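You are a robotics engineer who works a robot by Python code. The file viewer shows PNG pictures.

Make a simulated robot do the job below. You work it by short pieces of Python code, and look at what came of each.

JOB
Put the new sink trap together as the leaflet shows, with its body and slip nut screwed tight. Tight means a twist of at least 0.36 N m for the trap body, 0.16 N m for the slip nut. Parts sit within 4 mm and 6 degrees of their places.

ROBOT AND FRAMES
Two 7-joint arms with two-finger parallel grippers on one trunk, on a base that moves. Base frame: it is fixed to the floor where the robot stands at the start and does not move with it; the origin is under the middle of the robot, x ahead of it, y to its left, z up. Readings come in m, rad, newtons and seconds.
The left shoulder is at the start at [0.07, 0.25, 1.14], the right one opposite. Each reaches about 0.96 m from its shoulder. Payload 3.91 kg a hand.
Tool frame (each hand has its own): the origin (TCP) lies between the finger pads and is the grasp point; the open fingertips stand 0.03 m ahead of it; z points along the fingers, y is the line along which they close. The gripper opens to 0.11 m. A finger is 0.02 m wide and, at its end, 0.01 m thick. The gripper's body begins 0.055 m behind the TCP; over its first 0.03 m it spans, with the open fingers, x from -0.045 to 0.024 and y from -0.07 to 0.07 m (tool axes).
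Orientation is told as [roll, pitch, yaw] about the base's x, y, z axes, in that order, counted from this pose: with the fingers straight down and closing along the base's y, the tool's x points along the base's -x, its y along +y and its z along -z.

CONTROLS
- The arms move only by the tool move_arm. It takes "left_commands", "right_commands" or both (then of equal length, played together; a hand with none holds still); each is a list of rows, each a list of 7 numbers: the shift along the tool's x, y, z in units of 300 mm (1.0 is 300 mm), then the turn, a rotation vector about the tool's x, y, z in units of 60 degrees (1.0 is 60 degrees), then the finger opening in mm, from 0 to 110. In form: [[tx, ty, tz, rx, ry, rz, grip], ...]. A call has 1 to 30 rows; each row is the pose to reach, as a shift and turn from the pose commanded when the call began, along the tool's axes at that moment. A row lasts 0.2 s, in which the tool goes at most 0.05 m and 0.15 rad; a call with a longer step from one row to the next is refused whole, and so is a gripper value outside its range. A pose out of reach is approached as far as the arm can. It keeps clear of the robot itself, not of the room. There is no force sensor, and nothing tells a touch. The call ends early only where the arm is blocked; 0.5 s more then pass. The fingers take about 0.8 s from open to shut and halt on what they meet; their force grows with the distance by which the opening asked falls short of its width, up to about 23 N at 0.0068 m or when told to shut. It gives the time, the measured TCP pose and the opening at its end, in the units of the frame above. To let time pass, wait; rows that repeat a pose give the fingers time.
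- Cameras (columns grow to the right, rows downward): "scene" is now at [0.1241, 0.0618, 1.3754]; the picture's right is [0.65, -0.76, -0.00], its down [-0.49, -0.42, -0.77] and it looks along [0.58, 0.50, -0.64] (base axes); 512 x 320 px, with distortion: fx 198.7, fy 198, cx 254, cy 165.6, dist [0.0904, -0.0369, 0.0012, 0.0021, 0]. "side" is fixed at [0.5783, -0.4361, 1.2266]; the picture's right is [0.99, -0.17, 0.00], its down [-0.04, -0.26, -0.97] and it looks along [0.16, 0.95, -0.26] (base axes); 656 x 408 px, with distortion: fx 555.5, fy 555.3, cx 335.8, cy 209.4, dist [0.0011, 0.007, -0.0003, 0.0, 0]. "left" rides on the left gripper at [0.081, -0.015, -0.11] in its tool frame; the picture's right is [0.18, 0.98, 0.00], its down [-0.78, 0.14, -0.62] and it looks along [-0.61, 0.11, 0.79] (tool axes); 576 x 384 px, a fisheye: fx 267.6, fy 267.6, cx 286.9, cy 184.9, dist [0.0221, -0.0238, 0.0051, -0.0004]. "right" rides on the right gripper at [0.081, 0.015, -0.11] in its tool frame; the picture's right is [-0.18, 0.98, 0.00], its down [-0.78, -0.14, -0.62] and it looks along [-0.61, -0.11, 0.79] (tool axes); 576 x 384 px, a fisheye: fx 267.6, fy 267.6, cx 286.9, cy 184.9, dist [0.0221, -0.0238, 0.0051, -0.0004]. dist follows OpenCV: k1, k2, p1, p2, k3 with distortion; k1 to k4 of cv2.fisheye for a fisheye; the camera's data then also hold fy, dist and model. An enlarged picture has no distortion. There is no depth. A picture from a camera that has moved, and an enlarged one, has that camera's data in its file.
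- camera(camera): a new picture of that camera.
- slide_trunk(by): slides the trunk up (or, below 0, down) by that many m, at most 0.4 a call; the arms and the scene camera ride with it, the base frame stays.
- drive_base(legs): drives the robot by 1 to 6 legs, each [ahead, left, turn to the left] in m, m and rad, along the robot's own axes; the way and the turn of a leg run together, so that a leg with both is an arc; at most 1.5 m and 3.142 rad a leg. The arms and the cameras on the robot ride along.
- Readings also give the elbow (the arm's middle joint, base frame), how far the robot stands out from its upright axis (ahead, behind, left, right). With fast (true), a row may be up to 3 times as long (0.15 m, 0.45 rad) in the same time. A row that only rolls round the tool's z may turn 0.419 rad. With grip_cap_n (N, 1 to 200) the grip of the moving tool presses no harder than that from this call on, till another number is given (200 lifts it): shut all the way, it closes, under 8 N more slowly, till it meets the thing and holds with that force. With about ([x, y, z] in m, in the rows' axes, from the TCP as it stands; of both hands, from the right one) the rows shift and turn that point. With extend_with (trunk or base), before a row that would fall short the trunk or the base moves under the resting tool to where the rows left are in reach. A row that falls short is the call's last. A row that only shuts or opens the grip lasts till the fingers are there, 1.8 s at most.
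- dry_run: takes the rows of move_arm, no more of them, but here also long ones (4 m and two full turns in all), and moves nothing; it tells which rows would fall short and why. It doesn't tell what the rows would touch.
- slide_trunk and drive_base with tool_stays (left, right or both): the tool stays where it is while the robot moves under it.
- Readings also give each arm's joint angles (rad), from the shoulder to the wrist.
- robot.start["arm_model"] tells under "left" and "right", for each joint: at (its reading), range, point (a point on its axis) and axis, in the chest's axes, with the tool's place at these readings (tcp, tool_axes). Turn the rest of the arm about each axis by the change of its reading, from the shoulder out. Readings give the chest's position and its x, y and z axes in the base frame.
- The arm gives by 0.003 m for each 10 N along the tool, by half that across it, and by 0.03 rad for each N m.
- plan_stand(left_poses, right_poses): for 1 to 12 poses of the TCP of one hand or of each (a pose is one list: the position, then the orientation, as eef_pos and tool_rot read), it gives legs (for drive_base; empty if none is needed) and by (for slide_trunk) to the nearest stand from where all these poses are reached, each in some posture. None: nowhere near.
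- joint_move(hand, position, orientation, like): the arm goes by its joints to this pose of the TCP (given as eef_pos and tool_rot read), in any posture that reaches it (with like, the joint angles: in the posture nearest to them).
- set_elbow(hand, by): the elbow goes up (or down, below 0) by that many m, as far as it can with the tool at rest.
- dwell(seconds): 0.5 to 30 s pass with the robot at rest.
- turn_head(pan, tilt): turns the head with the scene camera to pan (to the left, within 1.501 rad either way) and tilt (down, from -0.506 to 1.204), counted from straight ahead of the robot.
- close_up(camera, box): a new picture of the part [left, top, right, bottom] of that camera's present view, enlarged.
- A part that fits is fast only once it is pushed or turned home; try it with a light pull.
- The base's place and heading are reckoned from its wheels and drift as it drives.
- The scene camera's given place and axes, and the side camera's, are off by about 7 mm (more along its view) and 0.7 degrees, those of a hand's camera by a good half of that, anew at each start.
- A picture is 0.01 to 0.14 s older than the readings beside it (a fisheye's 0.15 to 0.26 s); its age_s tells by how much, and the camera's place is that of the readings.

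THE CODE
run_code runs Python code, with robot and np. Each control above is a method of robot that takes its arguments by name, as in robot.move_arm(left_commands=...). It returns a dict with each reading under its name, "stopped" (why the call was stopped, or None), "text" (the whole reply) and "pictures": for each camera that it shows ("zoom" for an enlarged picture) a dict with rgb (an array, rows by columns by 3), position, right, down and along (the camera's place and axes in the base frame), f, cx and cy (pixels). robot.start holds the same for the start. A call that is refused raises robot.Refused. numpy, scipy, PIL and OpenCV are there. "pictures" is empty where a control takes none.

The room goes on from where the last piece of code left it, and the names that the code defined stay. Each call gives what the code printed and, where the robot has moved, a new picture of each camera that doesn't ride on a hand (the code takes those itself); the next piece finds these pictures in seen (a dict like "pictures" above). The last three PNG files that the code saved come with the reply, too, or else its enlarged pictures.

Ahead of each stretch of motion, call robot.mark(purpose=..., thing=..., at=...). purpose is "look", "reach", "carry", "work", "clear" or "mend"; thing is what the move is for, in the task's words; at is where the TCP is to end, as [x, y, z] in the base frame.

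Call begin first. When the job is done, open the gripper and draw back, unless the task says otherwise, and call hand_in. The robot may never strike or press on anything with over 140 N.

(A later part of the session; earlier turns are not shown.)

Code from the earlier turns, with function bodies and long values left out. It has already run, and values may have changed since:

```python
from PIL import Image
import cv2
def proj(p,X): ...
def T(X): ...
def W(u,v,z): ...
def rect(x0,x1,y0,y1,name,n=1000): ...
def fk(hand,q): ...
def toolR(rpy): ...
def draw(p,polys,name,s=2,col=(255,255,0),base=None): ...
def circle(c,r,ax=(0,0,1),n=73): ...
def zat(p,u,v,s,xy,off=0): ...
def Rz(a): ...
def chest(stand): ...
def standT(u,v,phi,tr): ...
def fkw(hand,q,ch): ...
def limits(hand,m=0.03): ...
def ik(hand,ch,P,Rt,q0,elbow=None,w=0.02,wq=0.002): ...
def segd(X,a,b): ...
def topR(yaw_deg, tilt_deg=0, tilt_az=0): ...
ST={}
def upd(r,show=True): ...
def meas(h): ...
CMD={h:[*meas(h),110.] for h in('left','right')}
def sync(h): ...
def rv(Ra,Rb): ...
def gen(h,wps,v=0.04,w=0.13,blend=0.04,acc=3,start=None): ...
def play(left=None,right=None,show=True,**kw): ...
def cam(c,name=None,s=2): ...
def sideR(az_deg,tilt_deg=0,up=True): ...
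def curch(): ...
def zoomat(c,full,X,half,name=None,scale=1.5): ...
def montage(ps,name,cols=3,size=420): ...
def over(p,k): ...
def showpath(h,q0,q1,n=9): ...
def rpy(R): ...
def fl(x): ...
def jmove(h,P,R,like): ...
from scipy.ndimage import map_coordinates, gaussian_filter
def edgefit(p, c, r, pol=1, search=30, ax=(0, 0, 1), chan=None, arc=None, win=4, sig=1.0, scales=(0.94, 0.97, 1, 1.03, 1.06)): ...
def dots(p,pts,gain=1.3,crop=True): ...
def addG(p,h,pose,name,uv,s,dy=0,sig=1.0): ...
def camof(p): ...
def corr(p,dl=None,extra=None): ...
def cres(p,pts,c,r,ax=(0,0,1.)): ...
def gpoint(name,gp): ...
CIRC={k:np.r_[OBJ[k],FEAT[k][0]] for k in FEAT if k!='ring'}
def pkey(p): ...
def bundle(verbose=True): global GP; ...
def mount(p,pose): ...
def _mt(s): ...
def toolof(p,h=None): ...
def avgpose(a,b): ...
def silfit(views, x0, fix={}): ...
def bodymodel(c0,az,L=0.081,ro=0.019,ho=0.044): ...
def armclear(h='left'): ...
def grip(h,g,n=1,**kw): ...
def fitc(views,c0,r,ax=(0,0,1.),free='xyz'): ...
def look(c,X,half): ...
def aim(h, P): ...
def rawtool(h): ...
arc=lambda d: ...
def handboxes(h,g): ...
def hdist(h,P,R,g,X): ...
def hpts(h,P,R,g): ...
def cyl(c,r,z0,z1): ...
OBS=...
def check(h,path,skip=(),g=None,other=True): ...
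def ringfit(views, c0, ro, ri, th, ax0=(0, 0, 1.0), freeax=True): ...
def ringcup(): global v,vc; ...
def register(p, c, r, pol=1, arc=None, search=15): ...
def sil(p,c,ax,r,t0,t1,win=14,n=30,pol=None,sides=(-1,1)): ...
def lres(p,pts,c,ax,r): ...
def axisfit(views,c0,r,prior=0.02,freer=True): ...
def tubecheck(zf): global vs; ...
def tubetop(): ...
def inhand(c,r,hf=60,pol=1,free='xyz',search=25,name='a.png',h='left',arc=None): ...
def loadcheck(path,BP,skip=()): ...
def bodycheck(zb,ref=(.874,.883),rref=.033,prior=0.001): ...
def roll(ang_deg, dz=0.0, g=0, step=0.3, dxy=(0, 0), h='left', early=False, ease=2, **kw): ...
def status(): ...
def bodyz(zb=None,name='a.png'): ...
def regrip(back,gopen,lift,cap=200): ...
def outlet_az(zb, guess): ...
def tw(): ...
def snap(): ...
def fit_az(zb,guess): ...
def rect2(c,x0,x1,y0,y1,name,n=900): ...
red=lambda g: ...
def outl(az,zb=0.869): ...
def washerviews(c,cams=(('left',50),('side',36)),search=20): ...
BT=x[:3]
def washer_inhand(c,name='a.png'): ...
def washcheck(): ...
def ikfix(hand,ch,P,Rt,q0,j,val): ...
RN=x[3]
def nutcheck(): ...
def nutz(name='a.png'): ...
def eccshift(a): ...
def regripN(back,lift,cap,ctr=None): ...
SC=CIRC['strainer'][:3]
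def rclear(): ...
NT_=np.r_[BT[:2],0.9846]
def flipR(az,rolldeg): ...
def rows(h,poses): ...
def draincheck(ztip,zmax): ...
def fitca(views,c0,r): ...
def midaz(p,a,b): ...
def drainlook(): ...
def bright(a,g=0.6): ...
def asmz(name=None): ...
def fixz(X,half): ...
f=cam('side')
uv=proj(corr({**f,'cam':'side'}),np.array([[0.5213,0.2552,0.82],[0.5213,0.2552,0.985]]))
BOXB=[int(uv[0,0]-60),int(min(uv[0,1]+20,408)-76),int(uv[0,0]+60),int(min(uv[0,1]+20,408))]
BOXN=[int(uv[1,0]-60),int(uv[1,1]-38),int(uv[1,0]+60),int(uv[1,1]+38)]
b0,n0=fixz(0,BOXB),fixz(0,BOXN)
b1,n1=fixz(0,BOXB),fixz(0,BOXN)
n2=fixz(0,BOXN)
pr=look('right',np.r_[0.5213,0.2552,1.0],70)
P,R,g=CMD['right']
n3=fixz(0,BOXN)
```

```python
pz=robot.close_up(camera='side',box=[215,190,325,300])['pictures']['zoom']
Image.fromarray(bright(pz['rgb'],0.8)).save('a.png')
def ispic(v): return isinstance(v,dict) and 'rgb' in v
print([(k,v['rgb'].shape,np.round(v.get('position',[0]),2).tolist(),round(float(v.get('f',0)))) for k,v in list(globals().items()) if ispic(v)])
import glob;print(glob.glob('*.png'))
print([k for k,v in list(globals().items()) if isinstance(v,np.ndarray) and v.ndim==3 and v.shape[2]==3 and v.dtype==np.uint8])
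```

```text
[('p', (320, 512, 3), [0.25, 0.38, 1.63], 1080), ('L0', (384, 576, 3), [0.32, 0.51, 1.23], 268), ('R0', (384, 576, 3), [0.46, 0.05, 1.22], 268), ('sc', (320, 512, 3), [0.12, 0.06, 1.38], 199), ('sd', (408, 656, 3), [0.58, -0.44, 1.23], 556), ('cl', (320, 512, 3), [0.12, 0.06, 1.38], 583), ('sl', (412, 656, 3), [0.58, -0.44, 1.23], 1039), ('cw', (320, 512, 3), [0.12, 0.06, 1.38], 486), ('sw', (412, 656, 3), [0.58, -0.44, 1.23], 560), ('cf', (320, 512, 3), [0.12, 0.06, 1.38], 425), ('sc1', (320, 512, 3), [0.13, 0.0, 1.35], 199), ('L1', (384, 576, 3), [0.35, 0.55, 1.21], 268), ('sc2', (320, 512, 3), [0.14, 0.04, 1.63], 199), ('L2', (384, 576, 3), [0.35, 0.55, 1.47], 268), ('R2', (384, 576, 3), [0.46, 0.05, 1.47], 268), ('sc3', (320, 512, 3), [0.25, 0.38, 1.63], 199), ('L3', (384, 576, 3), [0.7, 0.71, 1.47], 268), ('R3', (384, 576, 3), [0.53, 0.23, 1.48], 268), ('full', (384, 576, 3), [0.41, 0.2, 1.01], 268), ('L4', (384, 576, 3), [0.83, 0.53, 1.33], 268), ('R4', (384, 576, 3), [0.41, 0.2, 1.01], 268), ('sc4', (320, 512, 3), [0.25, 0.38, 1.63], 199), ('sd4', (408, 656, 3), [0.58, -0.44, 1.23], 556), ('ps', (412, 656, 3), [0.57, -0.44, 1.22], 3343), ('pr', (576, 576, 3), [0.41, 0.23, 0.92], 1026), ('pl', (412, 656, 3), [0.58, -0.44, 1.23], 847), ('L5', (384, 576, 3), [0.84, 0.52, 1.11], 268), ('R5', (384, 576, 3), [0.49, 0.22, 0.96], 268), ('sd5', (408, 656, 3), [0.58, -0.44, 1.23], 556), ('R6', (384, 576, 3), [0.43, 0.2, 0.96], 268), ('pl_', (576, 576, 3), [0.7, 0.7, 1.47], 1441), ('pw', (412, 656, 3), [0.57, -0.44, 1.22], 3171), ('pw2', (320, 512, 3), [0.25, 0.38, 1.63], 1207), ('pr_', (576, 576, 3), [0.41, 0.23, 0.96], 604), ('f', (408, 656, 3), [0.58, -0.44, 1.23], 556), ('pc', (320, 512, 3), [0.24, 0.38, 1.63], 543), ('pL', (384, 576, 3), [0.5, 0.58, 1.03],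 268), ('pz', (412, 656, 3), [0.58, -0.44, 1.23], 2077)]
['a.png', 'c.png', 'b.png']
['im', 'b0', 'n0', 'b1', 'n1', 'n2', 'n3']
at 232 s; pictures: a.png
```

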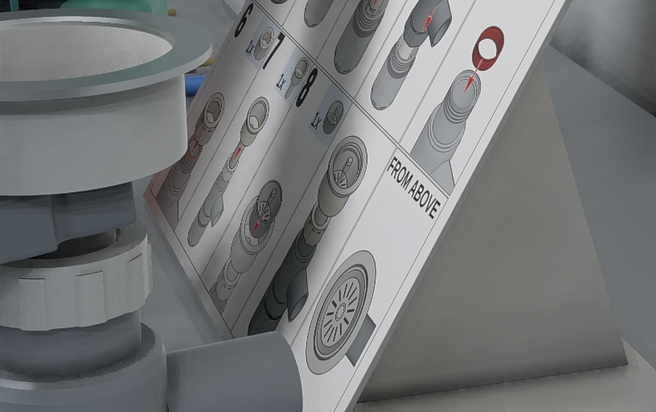

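```python
print(CIRC['strainer'],SC)
c=np.r_[SC[:2],0.846]
p=look('left',c,60)
Image.fromarray(bright(p['rgb'])).save('b.png')
pts=edgefit(p,c,0.0384,1,20);x,e=fitc([(p,pts)],c,0.0384,free='xy');print(x,e)
pk=look('left',np.r_[SC[:2],0.85],26)
Image.fromarray(bright(draw(pk,[circle(np.r_[x[:2],0.858],0.007),circle(np.r_[x[:2],0.846],0.007)],None,1))).save('c.png')
Image.fromarray(dots(p,pts,1.6,False)).save('a.png')
print(rawtool('left')[0],meas('left')[0])
```

```text
[0.4983 0.4951 0.8458 0.0384] [0.4983 0.4951 0.8458]
[0.4981 0.4935 0.846  0.0384] 0.17
[0.4984 0.4937 0.9172] [0.4976 0.4951 0.918 ]
at 232 s; pictures: b.png, c.png, a.png
```

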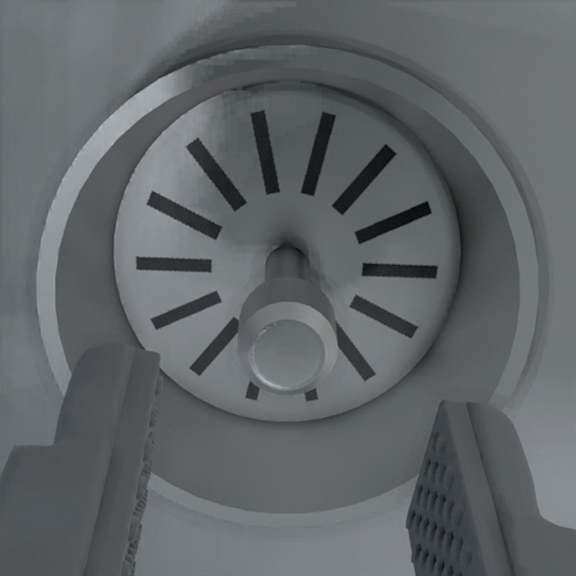

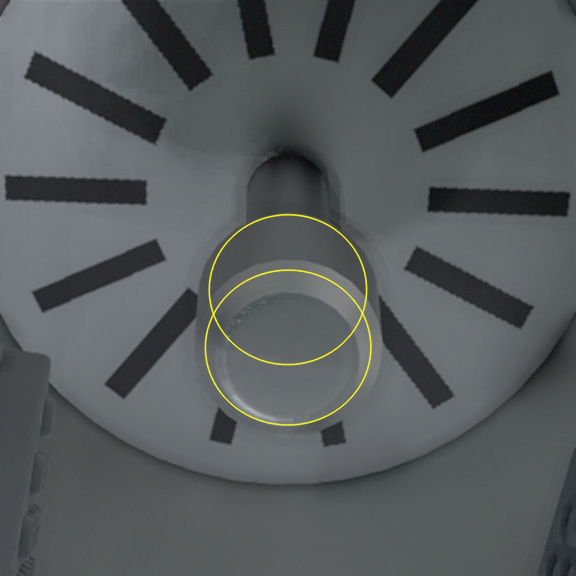

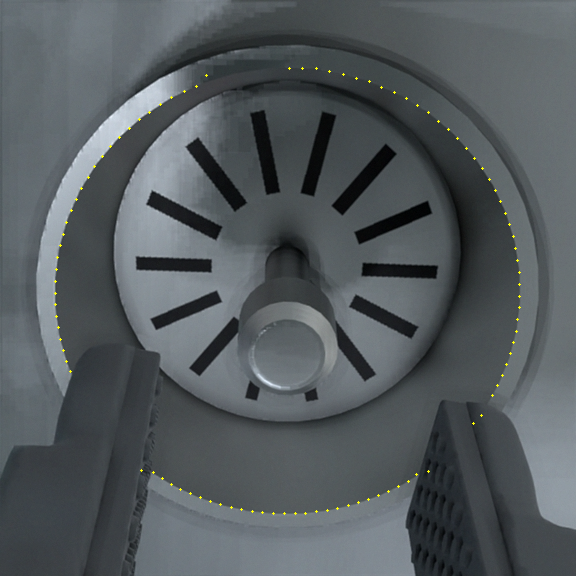

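```python
AX=np.array([0.5208,0.2552])
OBS['asm']=np.vstack([OBS['asm'],cyl(AX,0.02,0.985,1.015),cyl(AX,0.047,1.015,1.048),circle(np.r_[AX,1.052],0.0565,n=49)])
Pr,Rr,_=CMD['right']
P1=Pr+[0,0,0.002]
rp=[(P1,Rr,0),(P1,Rr,50),(P1,Rr,68),(P1,Rr,68)]
Pback=P1-Rr[:,2]*0.14
rp+=gen('right',[(Pback,Rr,68)],v=0.03,start=(P1,Rr,68))
check('right',rp,skip=('asm',))
Pl,Rs,_=CMD['left']
PG=np.r_[0.4981,0.4950,0.868]
lp=gen('left',[(PG,Rs,32)],v=0.015)
check('left',lp,skip=('strainer',))
PA=np.r_[AX,1.122]
cp=gen('left',[(PG+[0,0,0.05],Rs,0),(np.r_[0.508,0.405,1.07],Rs,0),(np.r_[0.515,0.34,1.128],Rs,0),(PA,Rs,0)],v=0.04,start=(PG,Rs,0))
check('left',lp+cp,skip=('strainer',),other=False,g=30)
BP=np.vstack([circle([0,0,0.022],0.042,n=25),circle([0,0,0.048],0.035,n=25),circle([0,0,0.048],0.018,n=13)])
loadcheck(cp,BP,skip=('strainer',))
print(ST['left_joint angles'],ST['right_joint angles'],Pback)
```

```text
12 rows {'leaf': 0.177, 'strainer': 0.195, 'switch': 0.482, 'tray': 0.415, 'other': 0.138, 'wall': 0.461, 'table': 0.149} every row is in reach
7 rows {'leaf': 0.055, 'switch': 0.442, 'asm': 0.137, 'tray': 0.141, 'other': 0.152, 'wall': 0.395, 'table': 0.018} every row is in reach
20 rows {'leaf': 0.056, 'switch': 0.389, 'asm': 0.041, 'tray': 0.141, 'wall': 0.395, 'table': 0.018} every row is in reach
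leaf 0.053 switch 0.432 asm 0.016 tray 0.179 wall 0.427
[1.155, 1.019, -2.161, 2.265, 0.705, -1.072, 0.342] [0.693, 0.524, -1.785, 1.833, -1.456, -0.789, 2.149] [0.3787 0.2038 0.9855]
at 232 s; pictures: scene, side
```

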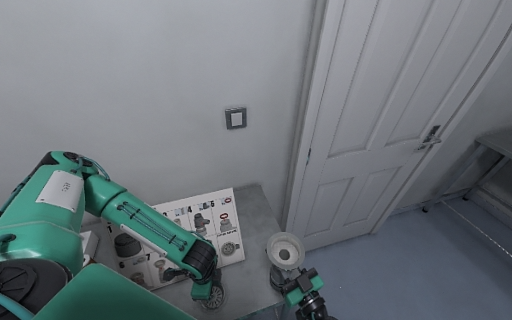

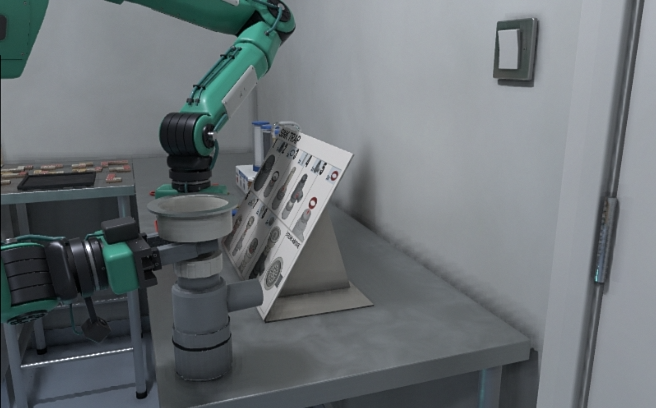

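```python
Pback=P1-Rr[:,2]*0.14+[0,0,-0.004]
rp=[(P1,Rr,0),(P1,Rr,68)]+gen('right',[(Pback,Rr,68)],v=0.03,start=(P1,Rr,68))
robot.mark(purpose='clear',thing='drain',at=fl(Pback))
play(right=rp,show=False)
robot.mark(purpose='reach',thing='strainer basket',at=fl(PG))
play(left=lp+[lp[-1]],show=False)
status();asmz()
t=inhand(np.r_[0.4981,0.4945,0.846],0.0384,hf=85,free='xyz',name='b.png')
ps=look('side',np.r_[0.5213,0.2552,0.95],110);Image.fromarray(bright(ps['rgb'],0.8)).save('a.png')
```

```text
left [0.4992 0.4946 0.8672] d [ 1.1 -0.4 -0.8] rot [-0.001  -0.002   0.0022] g 0.0326 j7 0.361 | right [0.3815 0.2032 0.9842] d [ 2.8 -0.6  2.7] rot [-0.0004 -0.0002  0.0008] g 0.0686 j7 2.258 | 
nut (array([0.5205, 0.2552, 0.9822, 0.0305]), 0.73) mouth (array([0.521 , 0.2552, 1.0524, 0.0428]), 0.71)
in tool [-0.0002 -0.0002  0.0217] world [0.5002 0.4943 0.8455 0.0384] 0.2
at 237 s; pictures: scene, side, b.png, a.png
```

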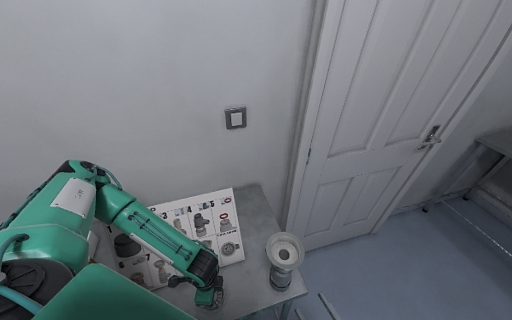

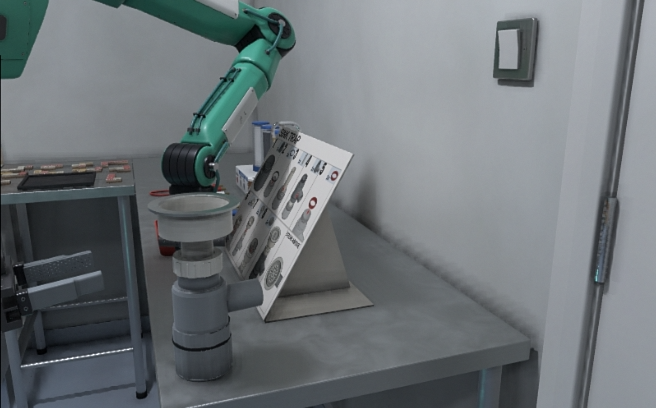

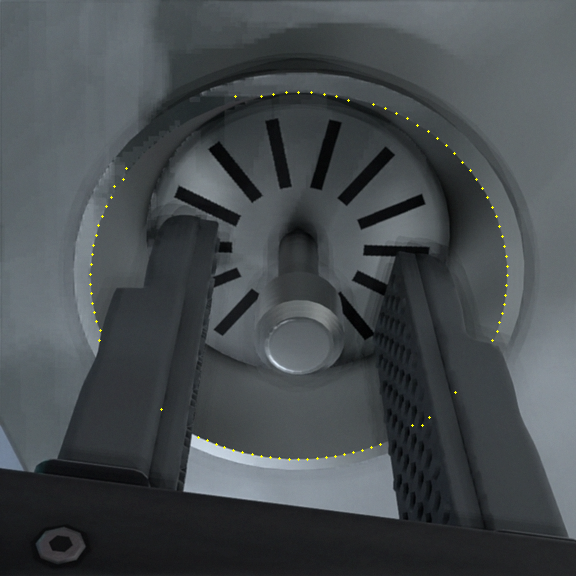

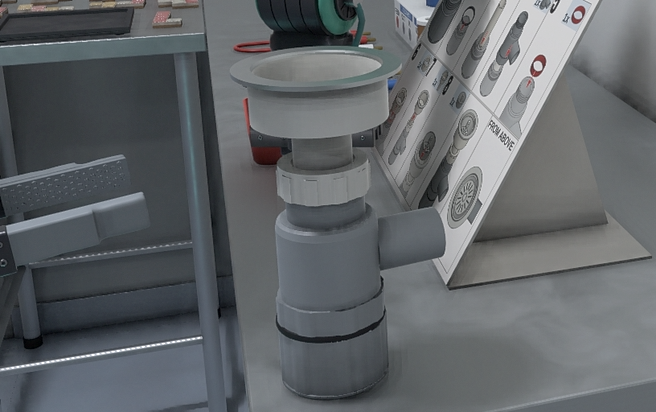

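```python
robot.mark(purpose='reach',thing='strainer basket',at=fl(PG))
grip('left',0)
print(ST['left_grip_width'])
assert 0.010<ST['left_grip_width']<0.02
PA=np.r_[AX,1.116]
cp=gen('left',[(PG+[0,0,0.05],Rs,0),(np.r_[0.508,0.41,1.075],Rs,0),(np.r_[0.515,0.345,1.132],Rs,0),(np.r_[0.520,0.275,1.128],Rs,0),(PA,Rs,0)],v=0.04,blend=0.03)
loadcheck(cp,BP,skip=('strainer',));check('left',cp,skip=('strainer',))
robot.mark(purpose='carry',thing='strainer basket',at=fl(np.r_[AX,1.066]))
play(left=cp+[cp[-1]],show=False)
status();print(armclear())
P,R=meas('left')
t=inhand(P+R@np.r_[0,0,0.0217],0.0384,hf=110,free='xyz',name='b.png')
ps=look('side',np.r_[0.5213,0.2552,1.07],55);Image.fromarray(bright(ps['rgb'],0.8)).save('a.png')
```

```text
0.0146
leaf 0.053 switch 0.43 asm 0.024 tray 0.179 wall 0.427
14 rows {'leaf': 0.063, 'switch': 0.388, 'asm': 0.043, 'tray': 0.145, 'other': 0.132, 'wall': 0.395, 'table': 0.024} every row is in reach
left [0.5216 0.2536 1.117 ] d [ 0.8 -1.6  1. ] rot [-0.001  -0.      0.0022] g 0.0146 j7 0.408 | right [0.3812 0.2034 0.9829] d [ 2.5 -0.4  1.4] rot [-0.0034  0.0008  0.0013] g 0.0686 j7 2.257 | 
0.289
in tool [-0.0002  0.      0.0216] world [0.5219 0.2536 1.094  0.0384] 0.22
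at 241 s; pictures: scene, side, b.png, a.png
```

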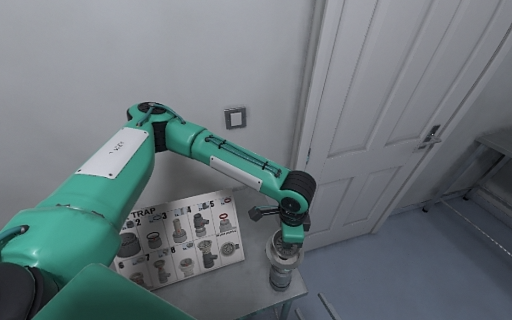

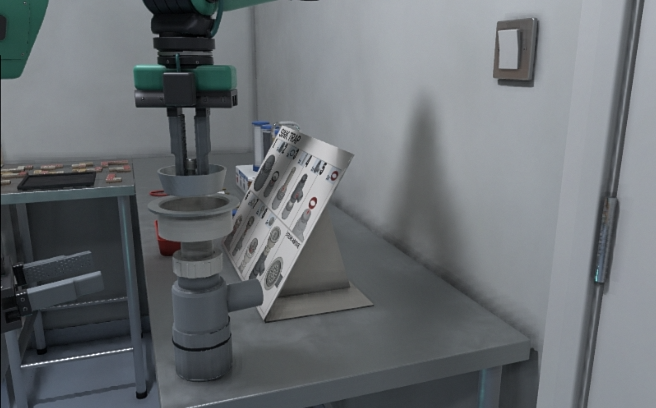

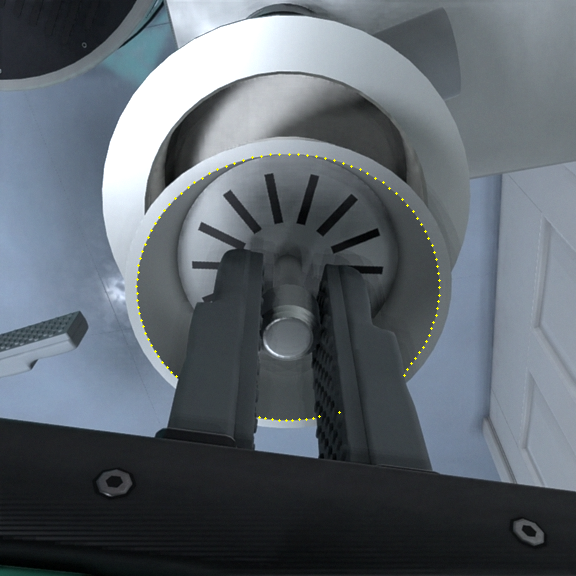

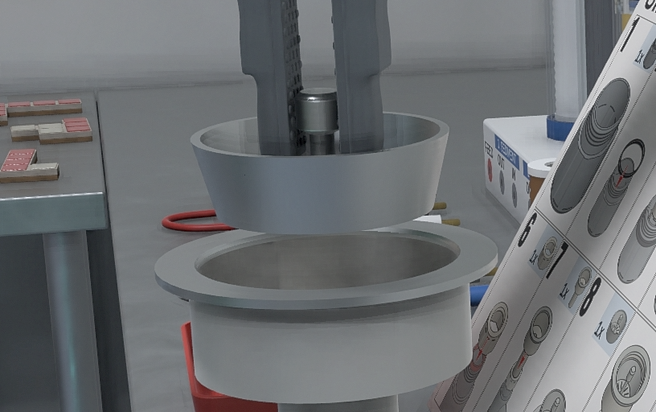

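```python
c=np.r_[AX,1.0524]
p=look('left',c,85);Pt,Rt=rawtool('left')
m1=edgefit(p,c,0.0428,1,14,arc=lambda d:d[:,1]>0.004,win=3)
m2=edgefit(p,c,0.0565,-1,14,arc=lambda d:d[:,1]>-0.012,win=3)
a=fitc([(p,m1)],c,0.0428,free='xy');a2=fitc([(p,m1)],c,0.0428,free='xyz');b=fitc([(p,m2)],c,0.0565,free='xyr')
print(a,a2,b);print('tool',Pt,'strainer',Pt+Rt@t)
s=look('side',c+[0,0,0.015],55)
sm=edgefit(s,c,0.0428,-1,10,win=3,scales=(1,),arc=lambda d:(d[:,1]<0.02));print('side mouth',fitc([(s,sm)],c,0.0428,free='xz'))
cs=Pt+Rt@t
Image.fromarray(dots(p,np.vstack([m1,m2]),1.6,False)).save('a.png')
draw(s,[circle(np.r_[a[0][:3]],0.0428),circle(cs,0.0415),circle(cs-[0,0,0.0255],0.035),circle(np.r_[a[0][:3]],0.0565)],'b.png',1.6)
```

```text
(array([0.5216, 0.2579, 1.0524, 0.0428]), 0.43) (array([0.5217, 0.2582, 1.0542, 0.0428]), 0.1) (array([0.5216, 0.2574, 1.0524, 0.0557]), 0.2)
tool [0.522  0.2538 1.1156] strainer [0.5219 0.2536 1.094 ]
side mouth (array([0.518 , 0.2552, 1.0562, 0.0428]), 0.47)
at 241 s; pictures: a.png, b.png
```

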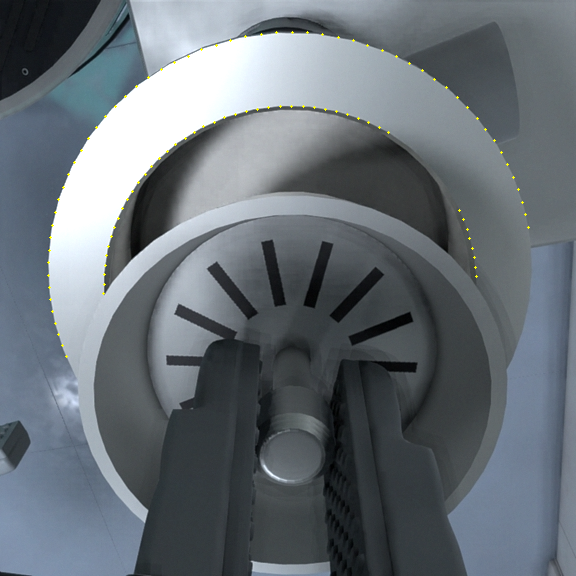

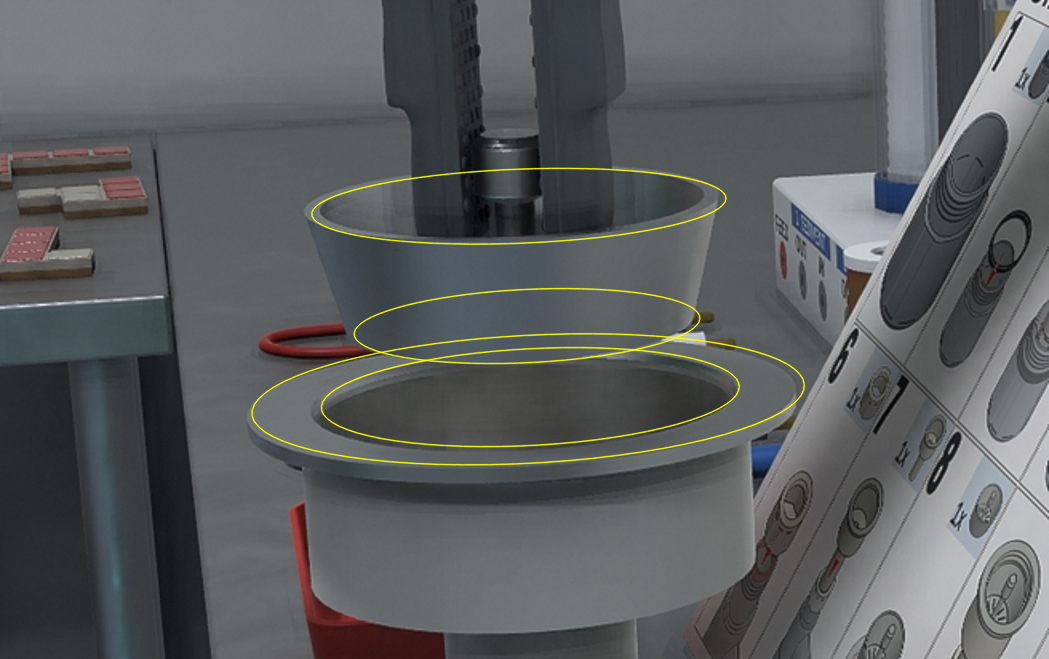

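```python
XY=np.r_[0.5211,0.2582]
dp=gen('left',[(np.r_[XY,1.102],Rs,0),(np.r_[XY,1.082],Rs,0)],v=0.012,blend=0.006,acc=2)
play(left=dp+[dp[-1]],show=False);status()
def centring():
    P,R=meas('left')
    p=look('left',np.r_[XY,1.056],105);Pt,Rt=rawtool('left')
    cs=Pt+Rt@t
    s1=edgefit(p,cs,0.0384,1,12,win=3);a=fitc([(p,s1)],cs,0.0384,free='xyz')
    c=np.r_[0.5216,0.2575,1.0524]
    m2=edgefit(p,c,0.0557,-1,14,arc=lambda d:d[:,1]>-0.02,win=3);b=fitc([(p,m2)],c,0.0557,free='xyz');b2=fitc([(p,m2)],c,0.0557,free='xy')
    print('tool',Pt,'strainer',a,'in tool',Rt.T@(a[0][:3]-Pt),'\nflange',b,b2,'\nflange-strainer mm',((b[0]-a[0])[:3]*1000).round(1))
    Image.fromarray(dots(p,np.vstack([s1,m2]),1.6,False)).save('a.png')
    s=look('side',c,50);Image.fromarray(bright(s['rgb'],0.8)).save('b.png')
centring()
```

```text
left [0.521  0.2583 1.0828] d [-0.1  0.1  0.8] rot [-0.001  -0.      0.0022] g 0.0146 j7 0.408 | right [0.3812 0.2034 0.9829] d [ 2.5 -0.4  1.4] rot [-0.0034  0.0008  0.0014] g 0.0686 j7 2.255 | 
tool [0.522  0.2587 1.0811] strainer (array([0.522 , 0.2585, 1.0594, 0.0384]), 0.19) in tool [-0.0002  0.0001  0.0216] 
flange (array([0.5214, 0.2573, 1.0515, 0.0557]), 0.22) (array([0.5214, 0.2574, 1.0524, 0.0557]), 0.54) 
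flange-strainer mm [-0.6 -1.2 -7.9]
at 243 s; pictures: scene, side, a.png, b.png
```

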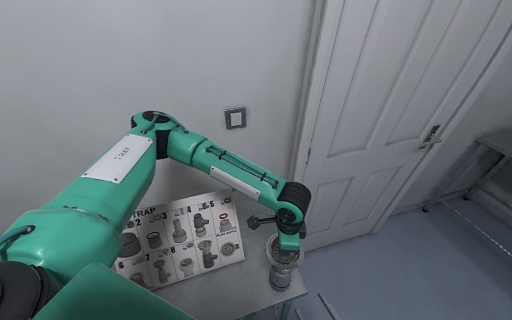

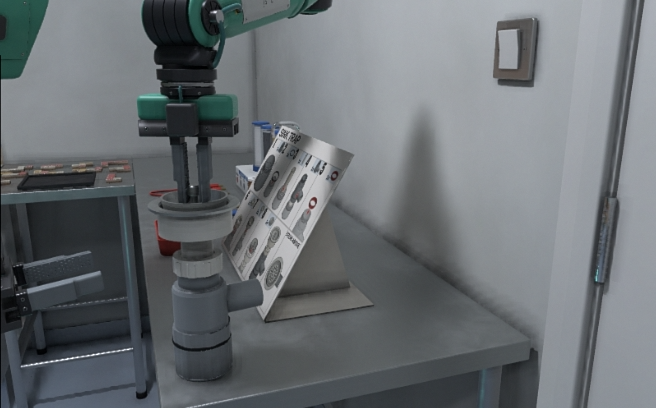

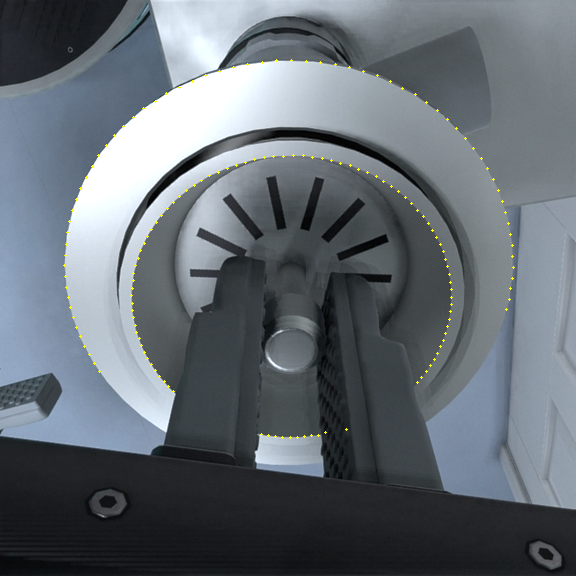

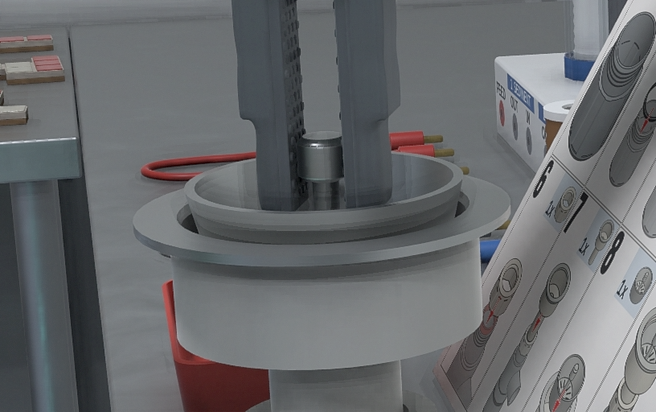

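```python
XY=np.r_[0.5206,0.2571]
dp=gen('left',[(np.r_[XY,1.076],Rs,0),(np.r_[XY,1.0635],Rs,0)],v=0.005,blend=0.003,acc=2)
play(left=dp+[dp[-1]],show=False);status()
centring()
```

```text
left [0.5229 0.257  1.0663] d [ 2.3 -0.1  2.8] rot [-0.001  -0.      0.0022] g 0.0146 j7 0.403 | right [0.3809 0.2036 0.9829] d [ 2.2 -0.2  1.4] rot [-0.0034  0.0008  0.0013] g 0.0686 j7 2.257 | 
tool [0.5235 0.2564 1.0665] strainer (array([0.5235, 0.2561, 1.0447, 0.0384]), 0.17) in tool [-0.0003 -0.      0.0218] 
flange (array([0.5224, 0.2564, 1.0524, 0.0557]), 0.26) (array([0.5224, 0.2564, 1.0524, 0.0557]), 0.26) 
flange-strainer mm [-1.   0.3  7.7]
at 244 s; pictures: scene, side, a.png, b.png
```

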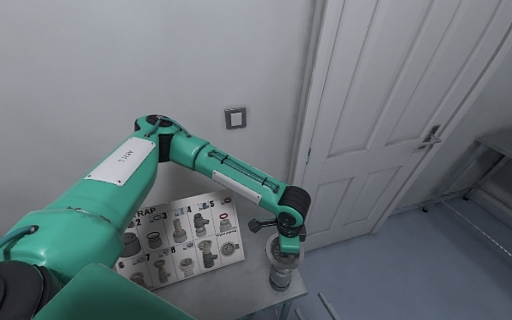

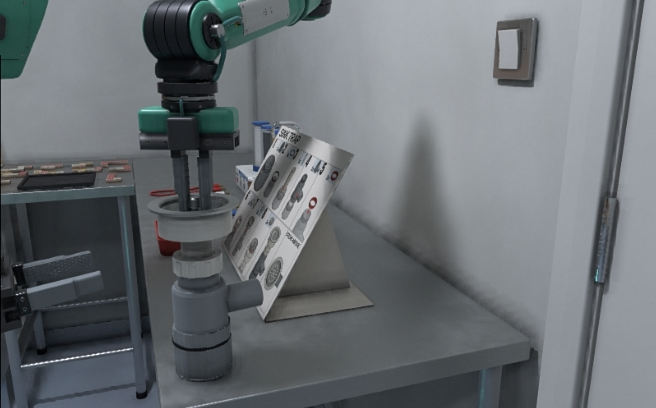

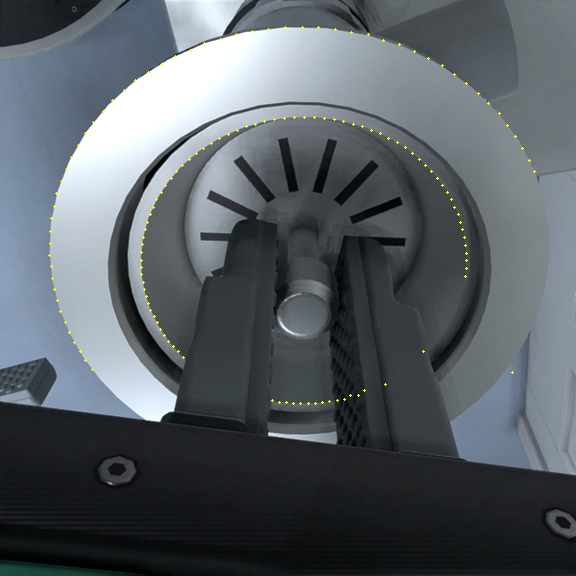

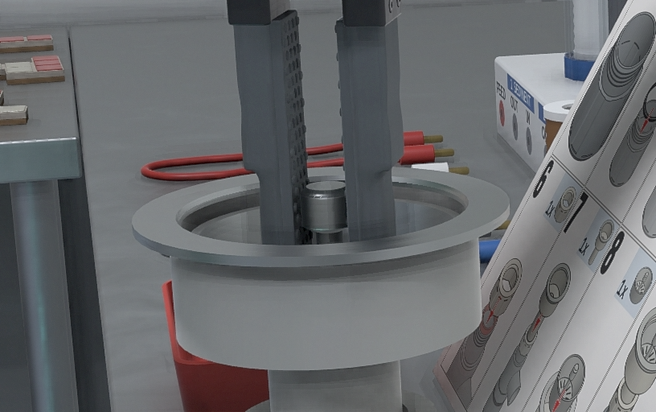

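```python
Pc=CMD['left'][0].copy();Pe=Pc+[0.0003,0,0.002]
best=None
for end in [np.r_[0.465,0.235,1.185],np.r_[0.48,0.235,1.175],np.r_[0.50,0.24,1.17]]:
    up=gen('left',[(Pe+[0,0,0.045],Rs,32),(Pe+[-0.005,0,0.075],Rs,50),(end,Rs,80)],v=0.03,blend=0.02,start=(Pe,Rs,32))
    path=[(Pe,Rs,0),(Pe,Rs,32)]+up
    tx=robot.dry_run(left_commands=rows('left',path))['text'];print(end,tx)
    if 'every row is in reach' in tx: best=(end,path);break
end,path=best
check('left',path,skip=('strainer',))
robot.mark(purpose='clear',thing='strainer basket',at=fl(end))
play(left=path+[path[-1]],show=False);status();asmz()
c=np.r_[0.5216,0.2568,1.0524]
p=look('left',c,62);cs=c-[0,0,0.0077]
s1=edgefit(p,cs,0.0384,1,16,win=3);a=fitc([(p,s1)],cs,0.0384,free='xyz')
m2=edgefit(p,c,0.0557,-1,16,win=3);b=fitc([(p,m2)],c,0.0557,free='xyz');print(a,b,((b[0]-a[0])[:3]*1000).round(1))
Image.fromarray(dots(p,np.vstack([s1,m2]),1.6,False)).save('a.png')
ps=look('side',np.r_[0.5213,0.2552,0.945],112);Image.fromarray(bright(ps['rgb'],0.8)).save('b.png')
pc=look('scene',np.r_[0.56,0.34,0.96],70);Image.fromarray(cv2.resize(bright(pc['rgb'],0.8),None,fx=2,fy=2,interpolation=cv2.INTER_CUBIC)).save('c.png')
```

```text
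[0.465 0.235 1.185] every row is in reach
10 rows {'leaf': 0.199, 'switch': 0.398, 'asm': 0.012, 'tray': 0.45, 'other': 0.099, 'wall': 0.414, 'table': 0.216} every row is in reach
left [0.4666 0.2352 1.1848] d [ 1.6  0.2 -0.2] rot [0.002  0.     0.0002] g 0.0797 j7 0.56 | right [0.3811 0.2032 0.983 ] d [ 2.4 -0.6  1.5] rot [-0.0034  0.0008  0.0014] g 0.0686 j7 2.251 | 
nut (array([0.5204, 0.2552, 0.9822, 0.0305]), 0.81) mouth (array([0.5198, 0.2552, 1.0556, 0.0428]), 0.91)
(array([0.5229, 0.2555, 1.0461, 0.0384]), 0.16) (array([0.5217, 0.2556, 1.0542, 0.0557]), 0.35) [-1.2  0.1  8.1]
at 247 s; pictures: scene, side, a.png, b.png, c.png
```

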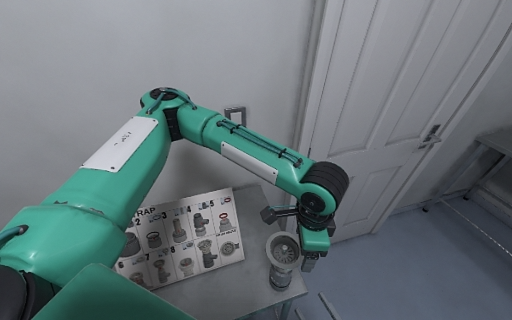

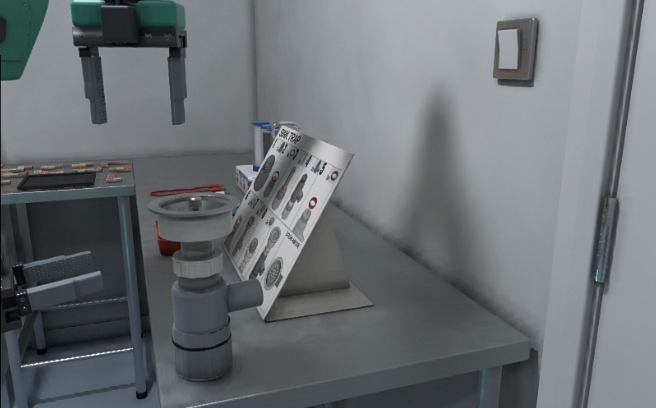

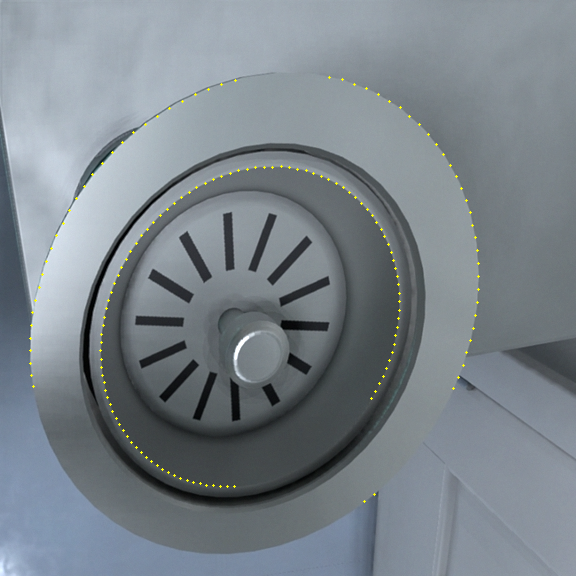

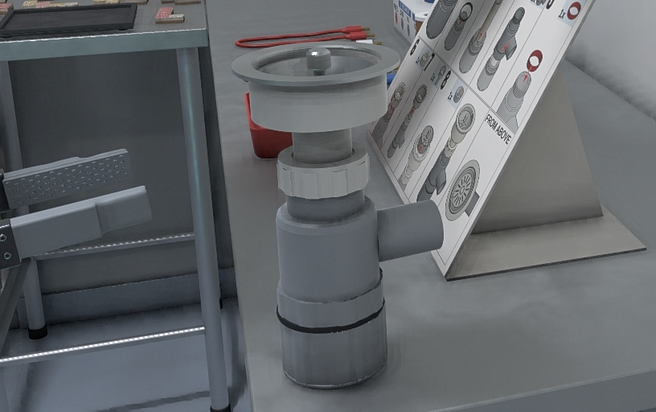

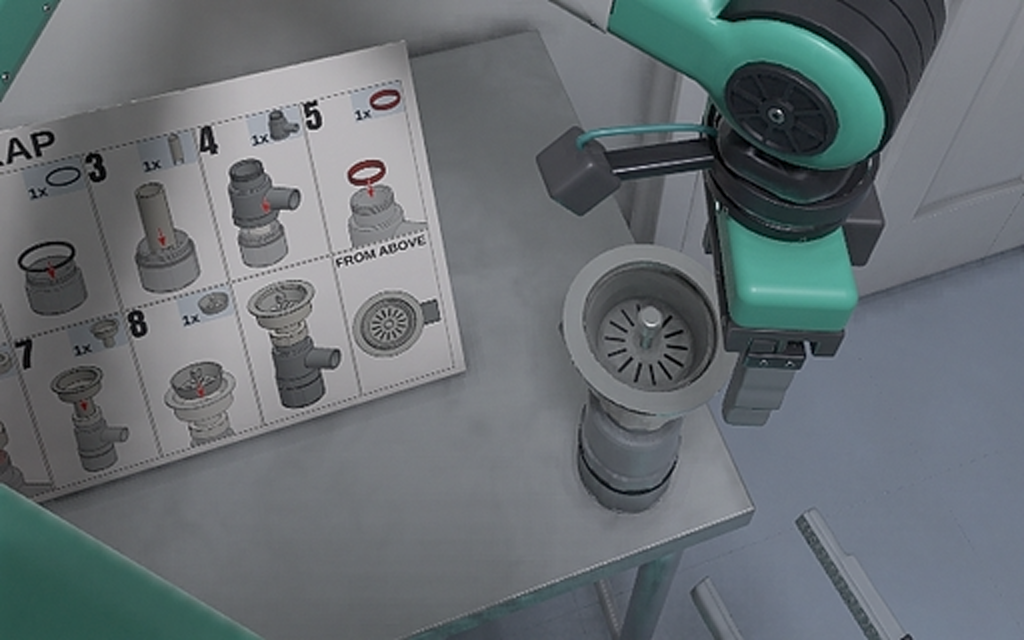

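```python
n4=fixz(0,BOXN);b4=fixz(0,BOXB)
montage([bright(n3),bright(n4),bright(b0),bright(b4)],'a.png',2,600)
now=cam('side')['rgb'];st=robot.start['pictures']['side']['rgb']
Image.fromarray(np.hstack([st,now])).save('b.png')
def edge_row(im,x0,x1,y0,y1):
    g=gaussian_filter(im.mean(2).astype(float),1.0)[y0:y1,x0:x1].mean(1);return y0+int(np.abs(np.diff(g)).argmax())
print('bowl bottom edge row',edge_row(n3,300,340,110,165),edge_row(n4,300,340,110,165),'nut bottom',edge_row(n3,300,340,320,370),edge_row(n4,300,340,320,370))
for h in('left','right'): print(h,'clearance to assembly',round(hdist(h,*meas(h),ST[h+'_grip_width']*1000,OBS['asm']),3))
```

```text
bowl bottom edge row 145 144 nut bottom 340 339
left clearance to assembly 0.104
right clearance to assembly 0.08
at 247 s; pictures: a.png, b.png
```

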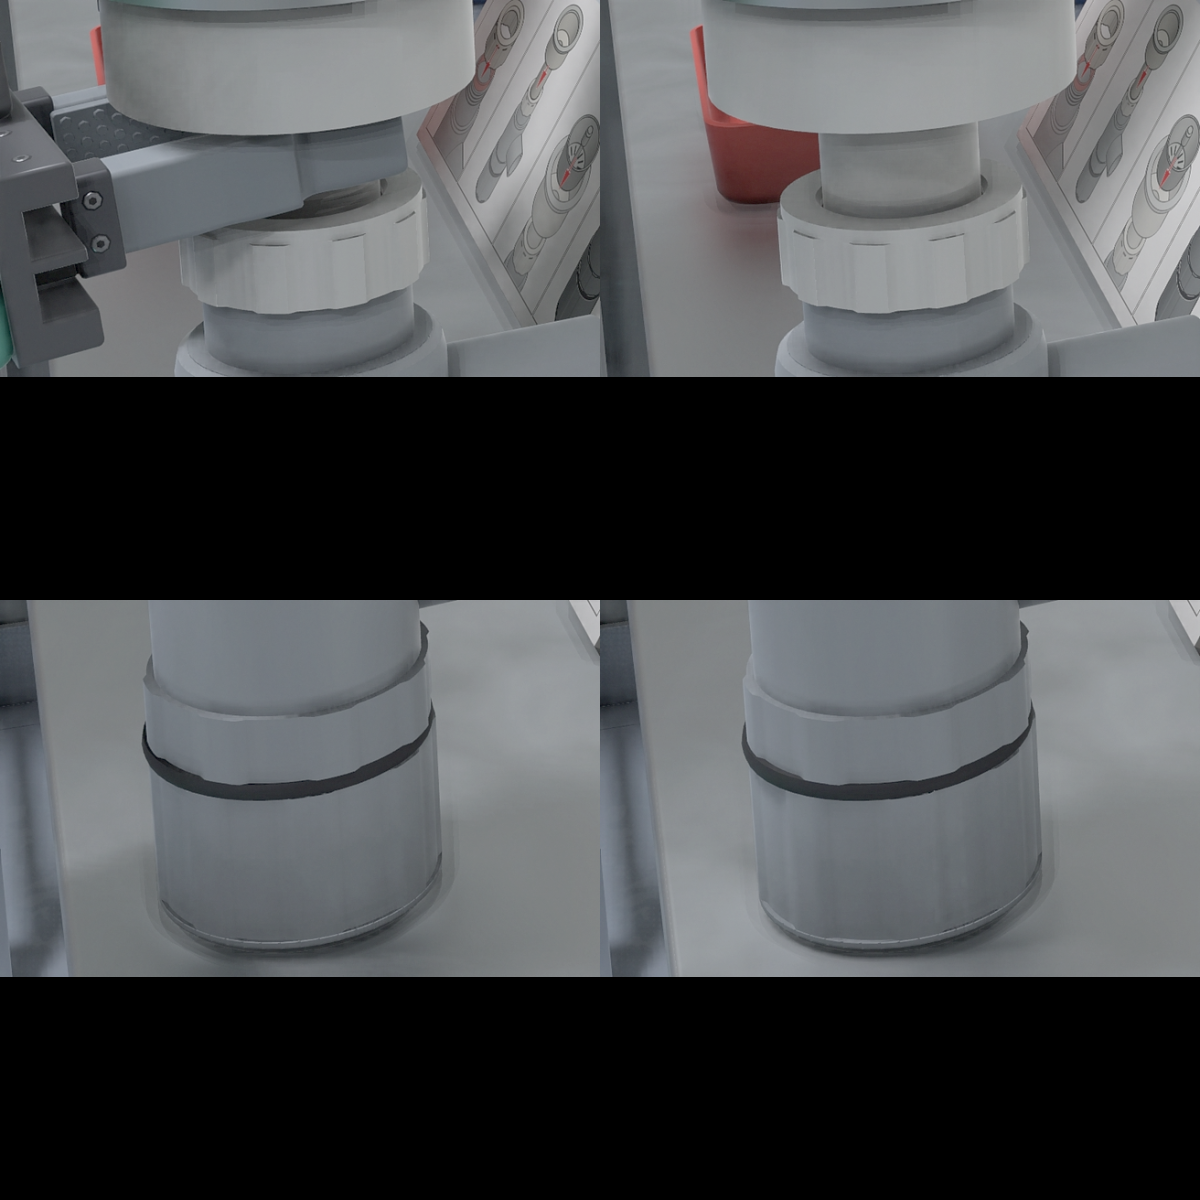

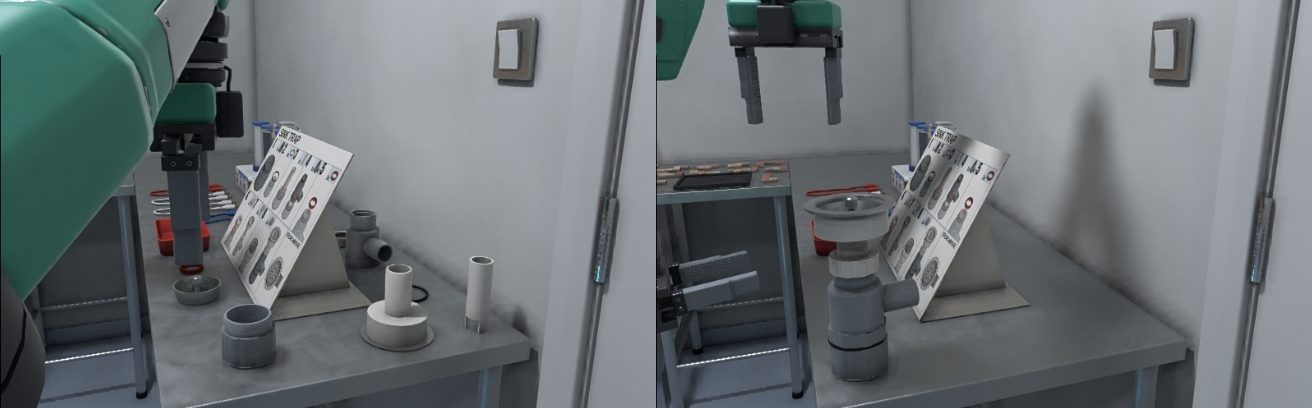

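Request:
hand_in()

```text
Handed in.
```

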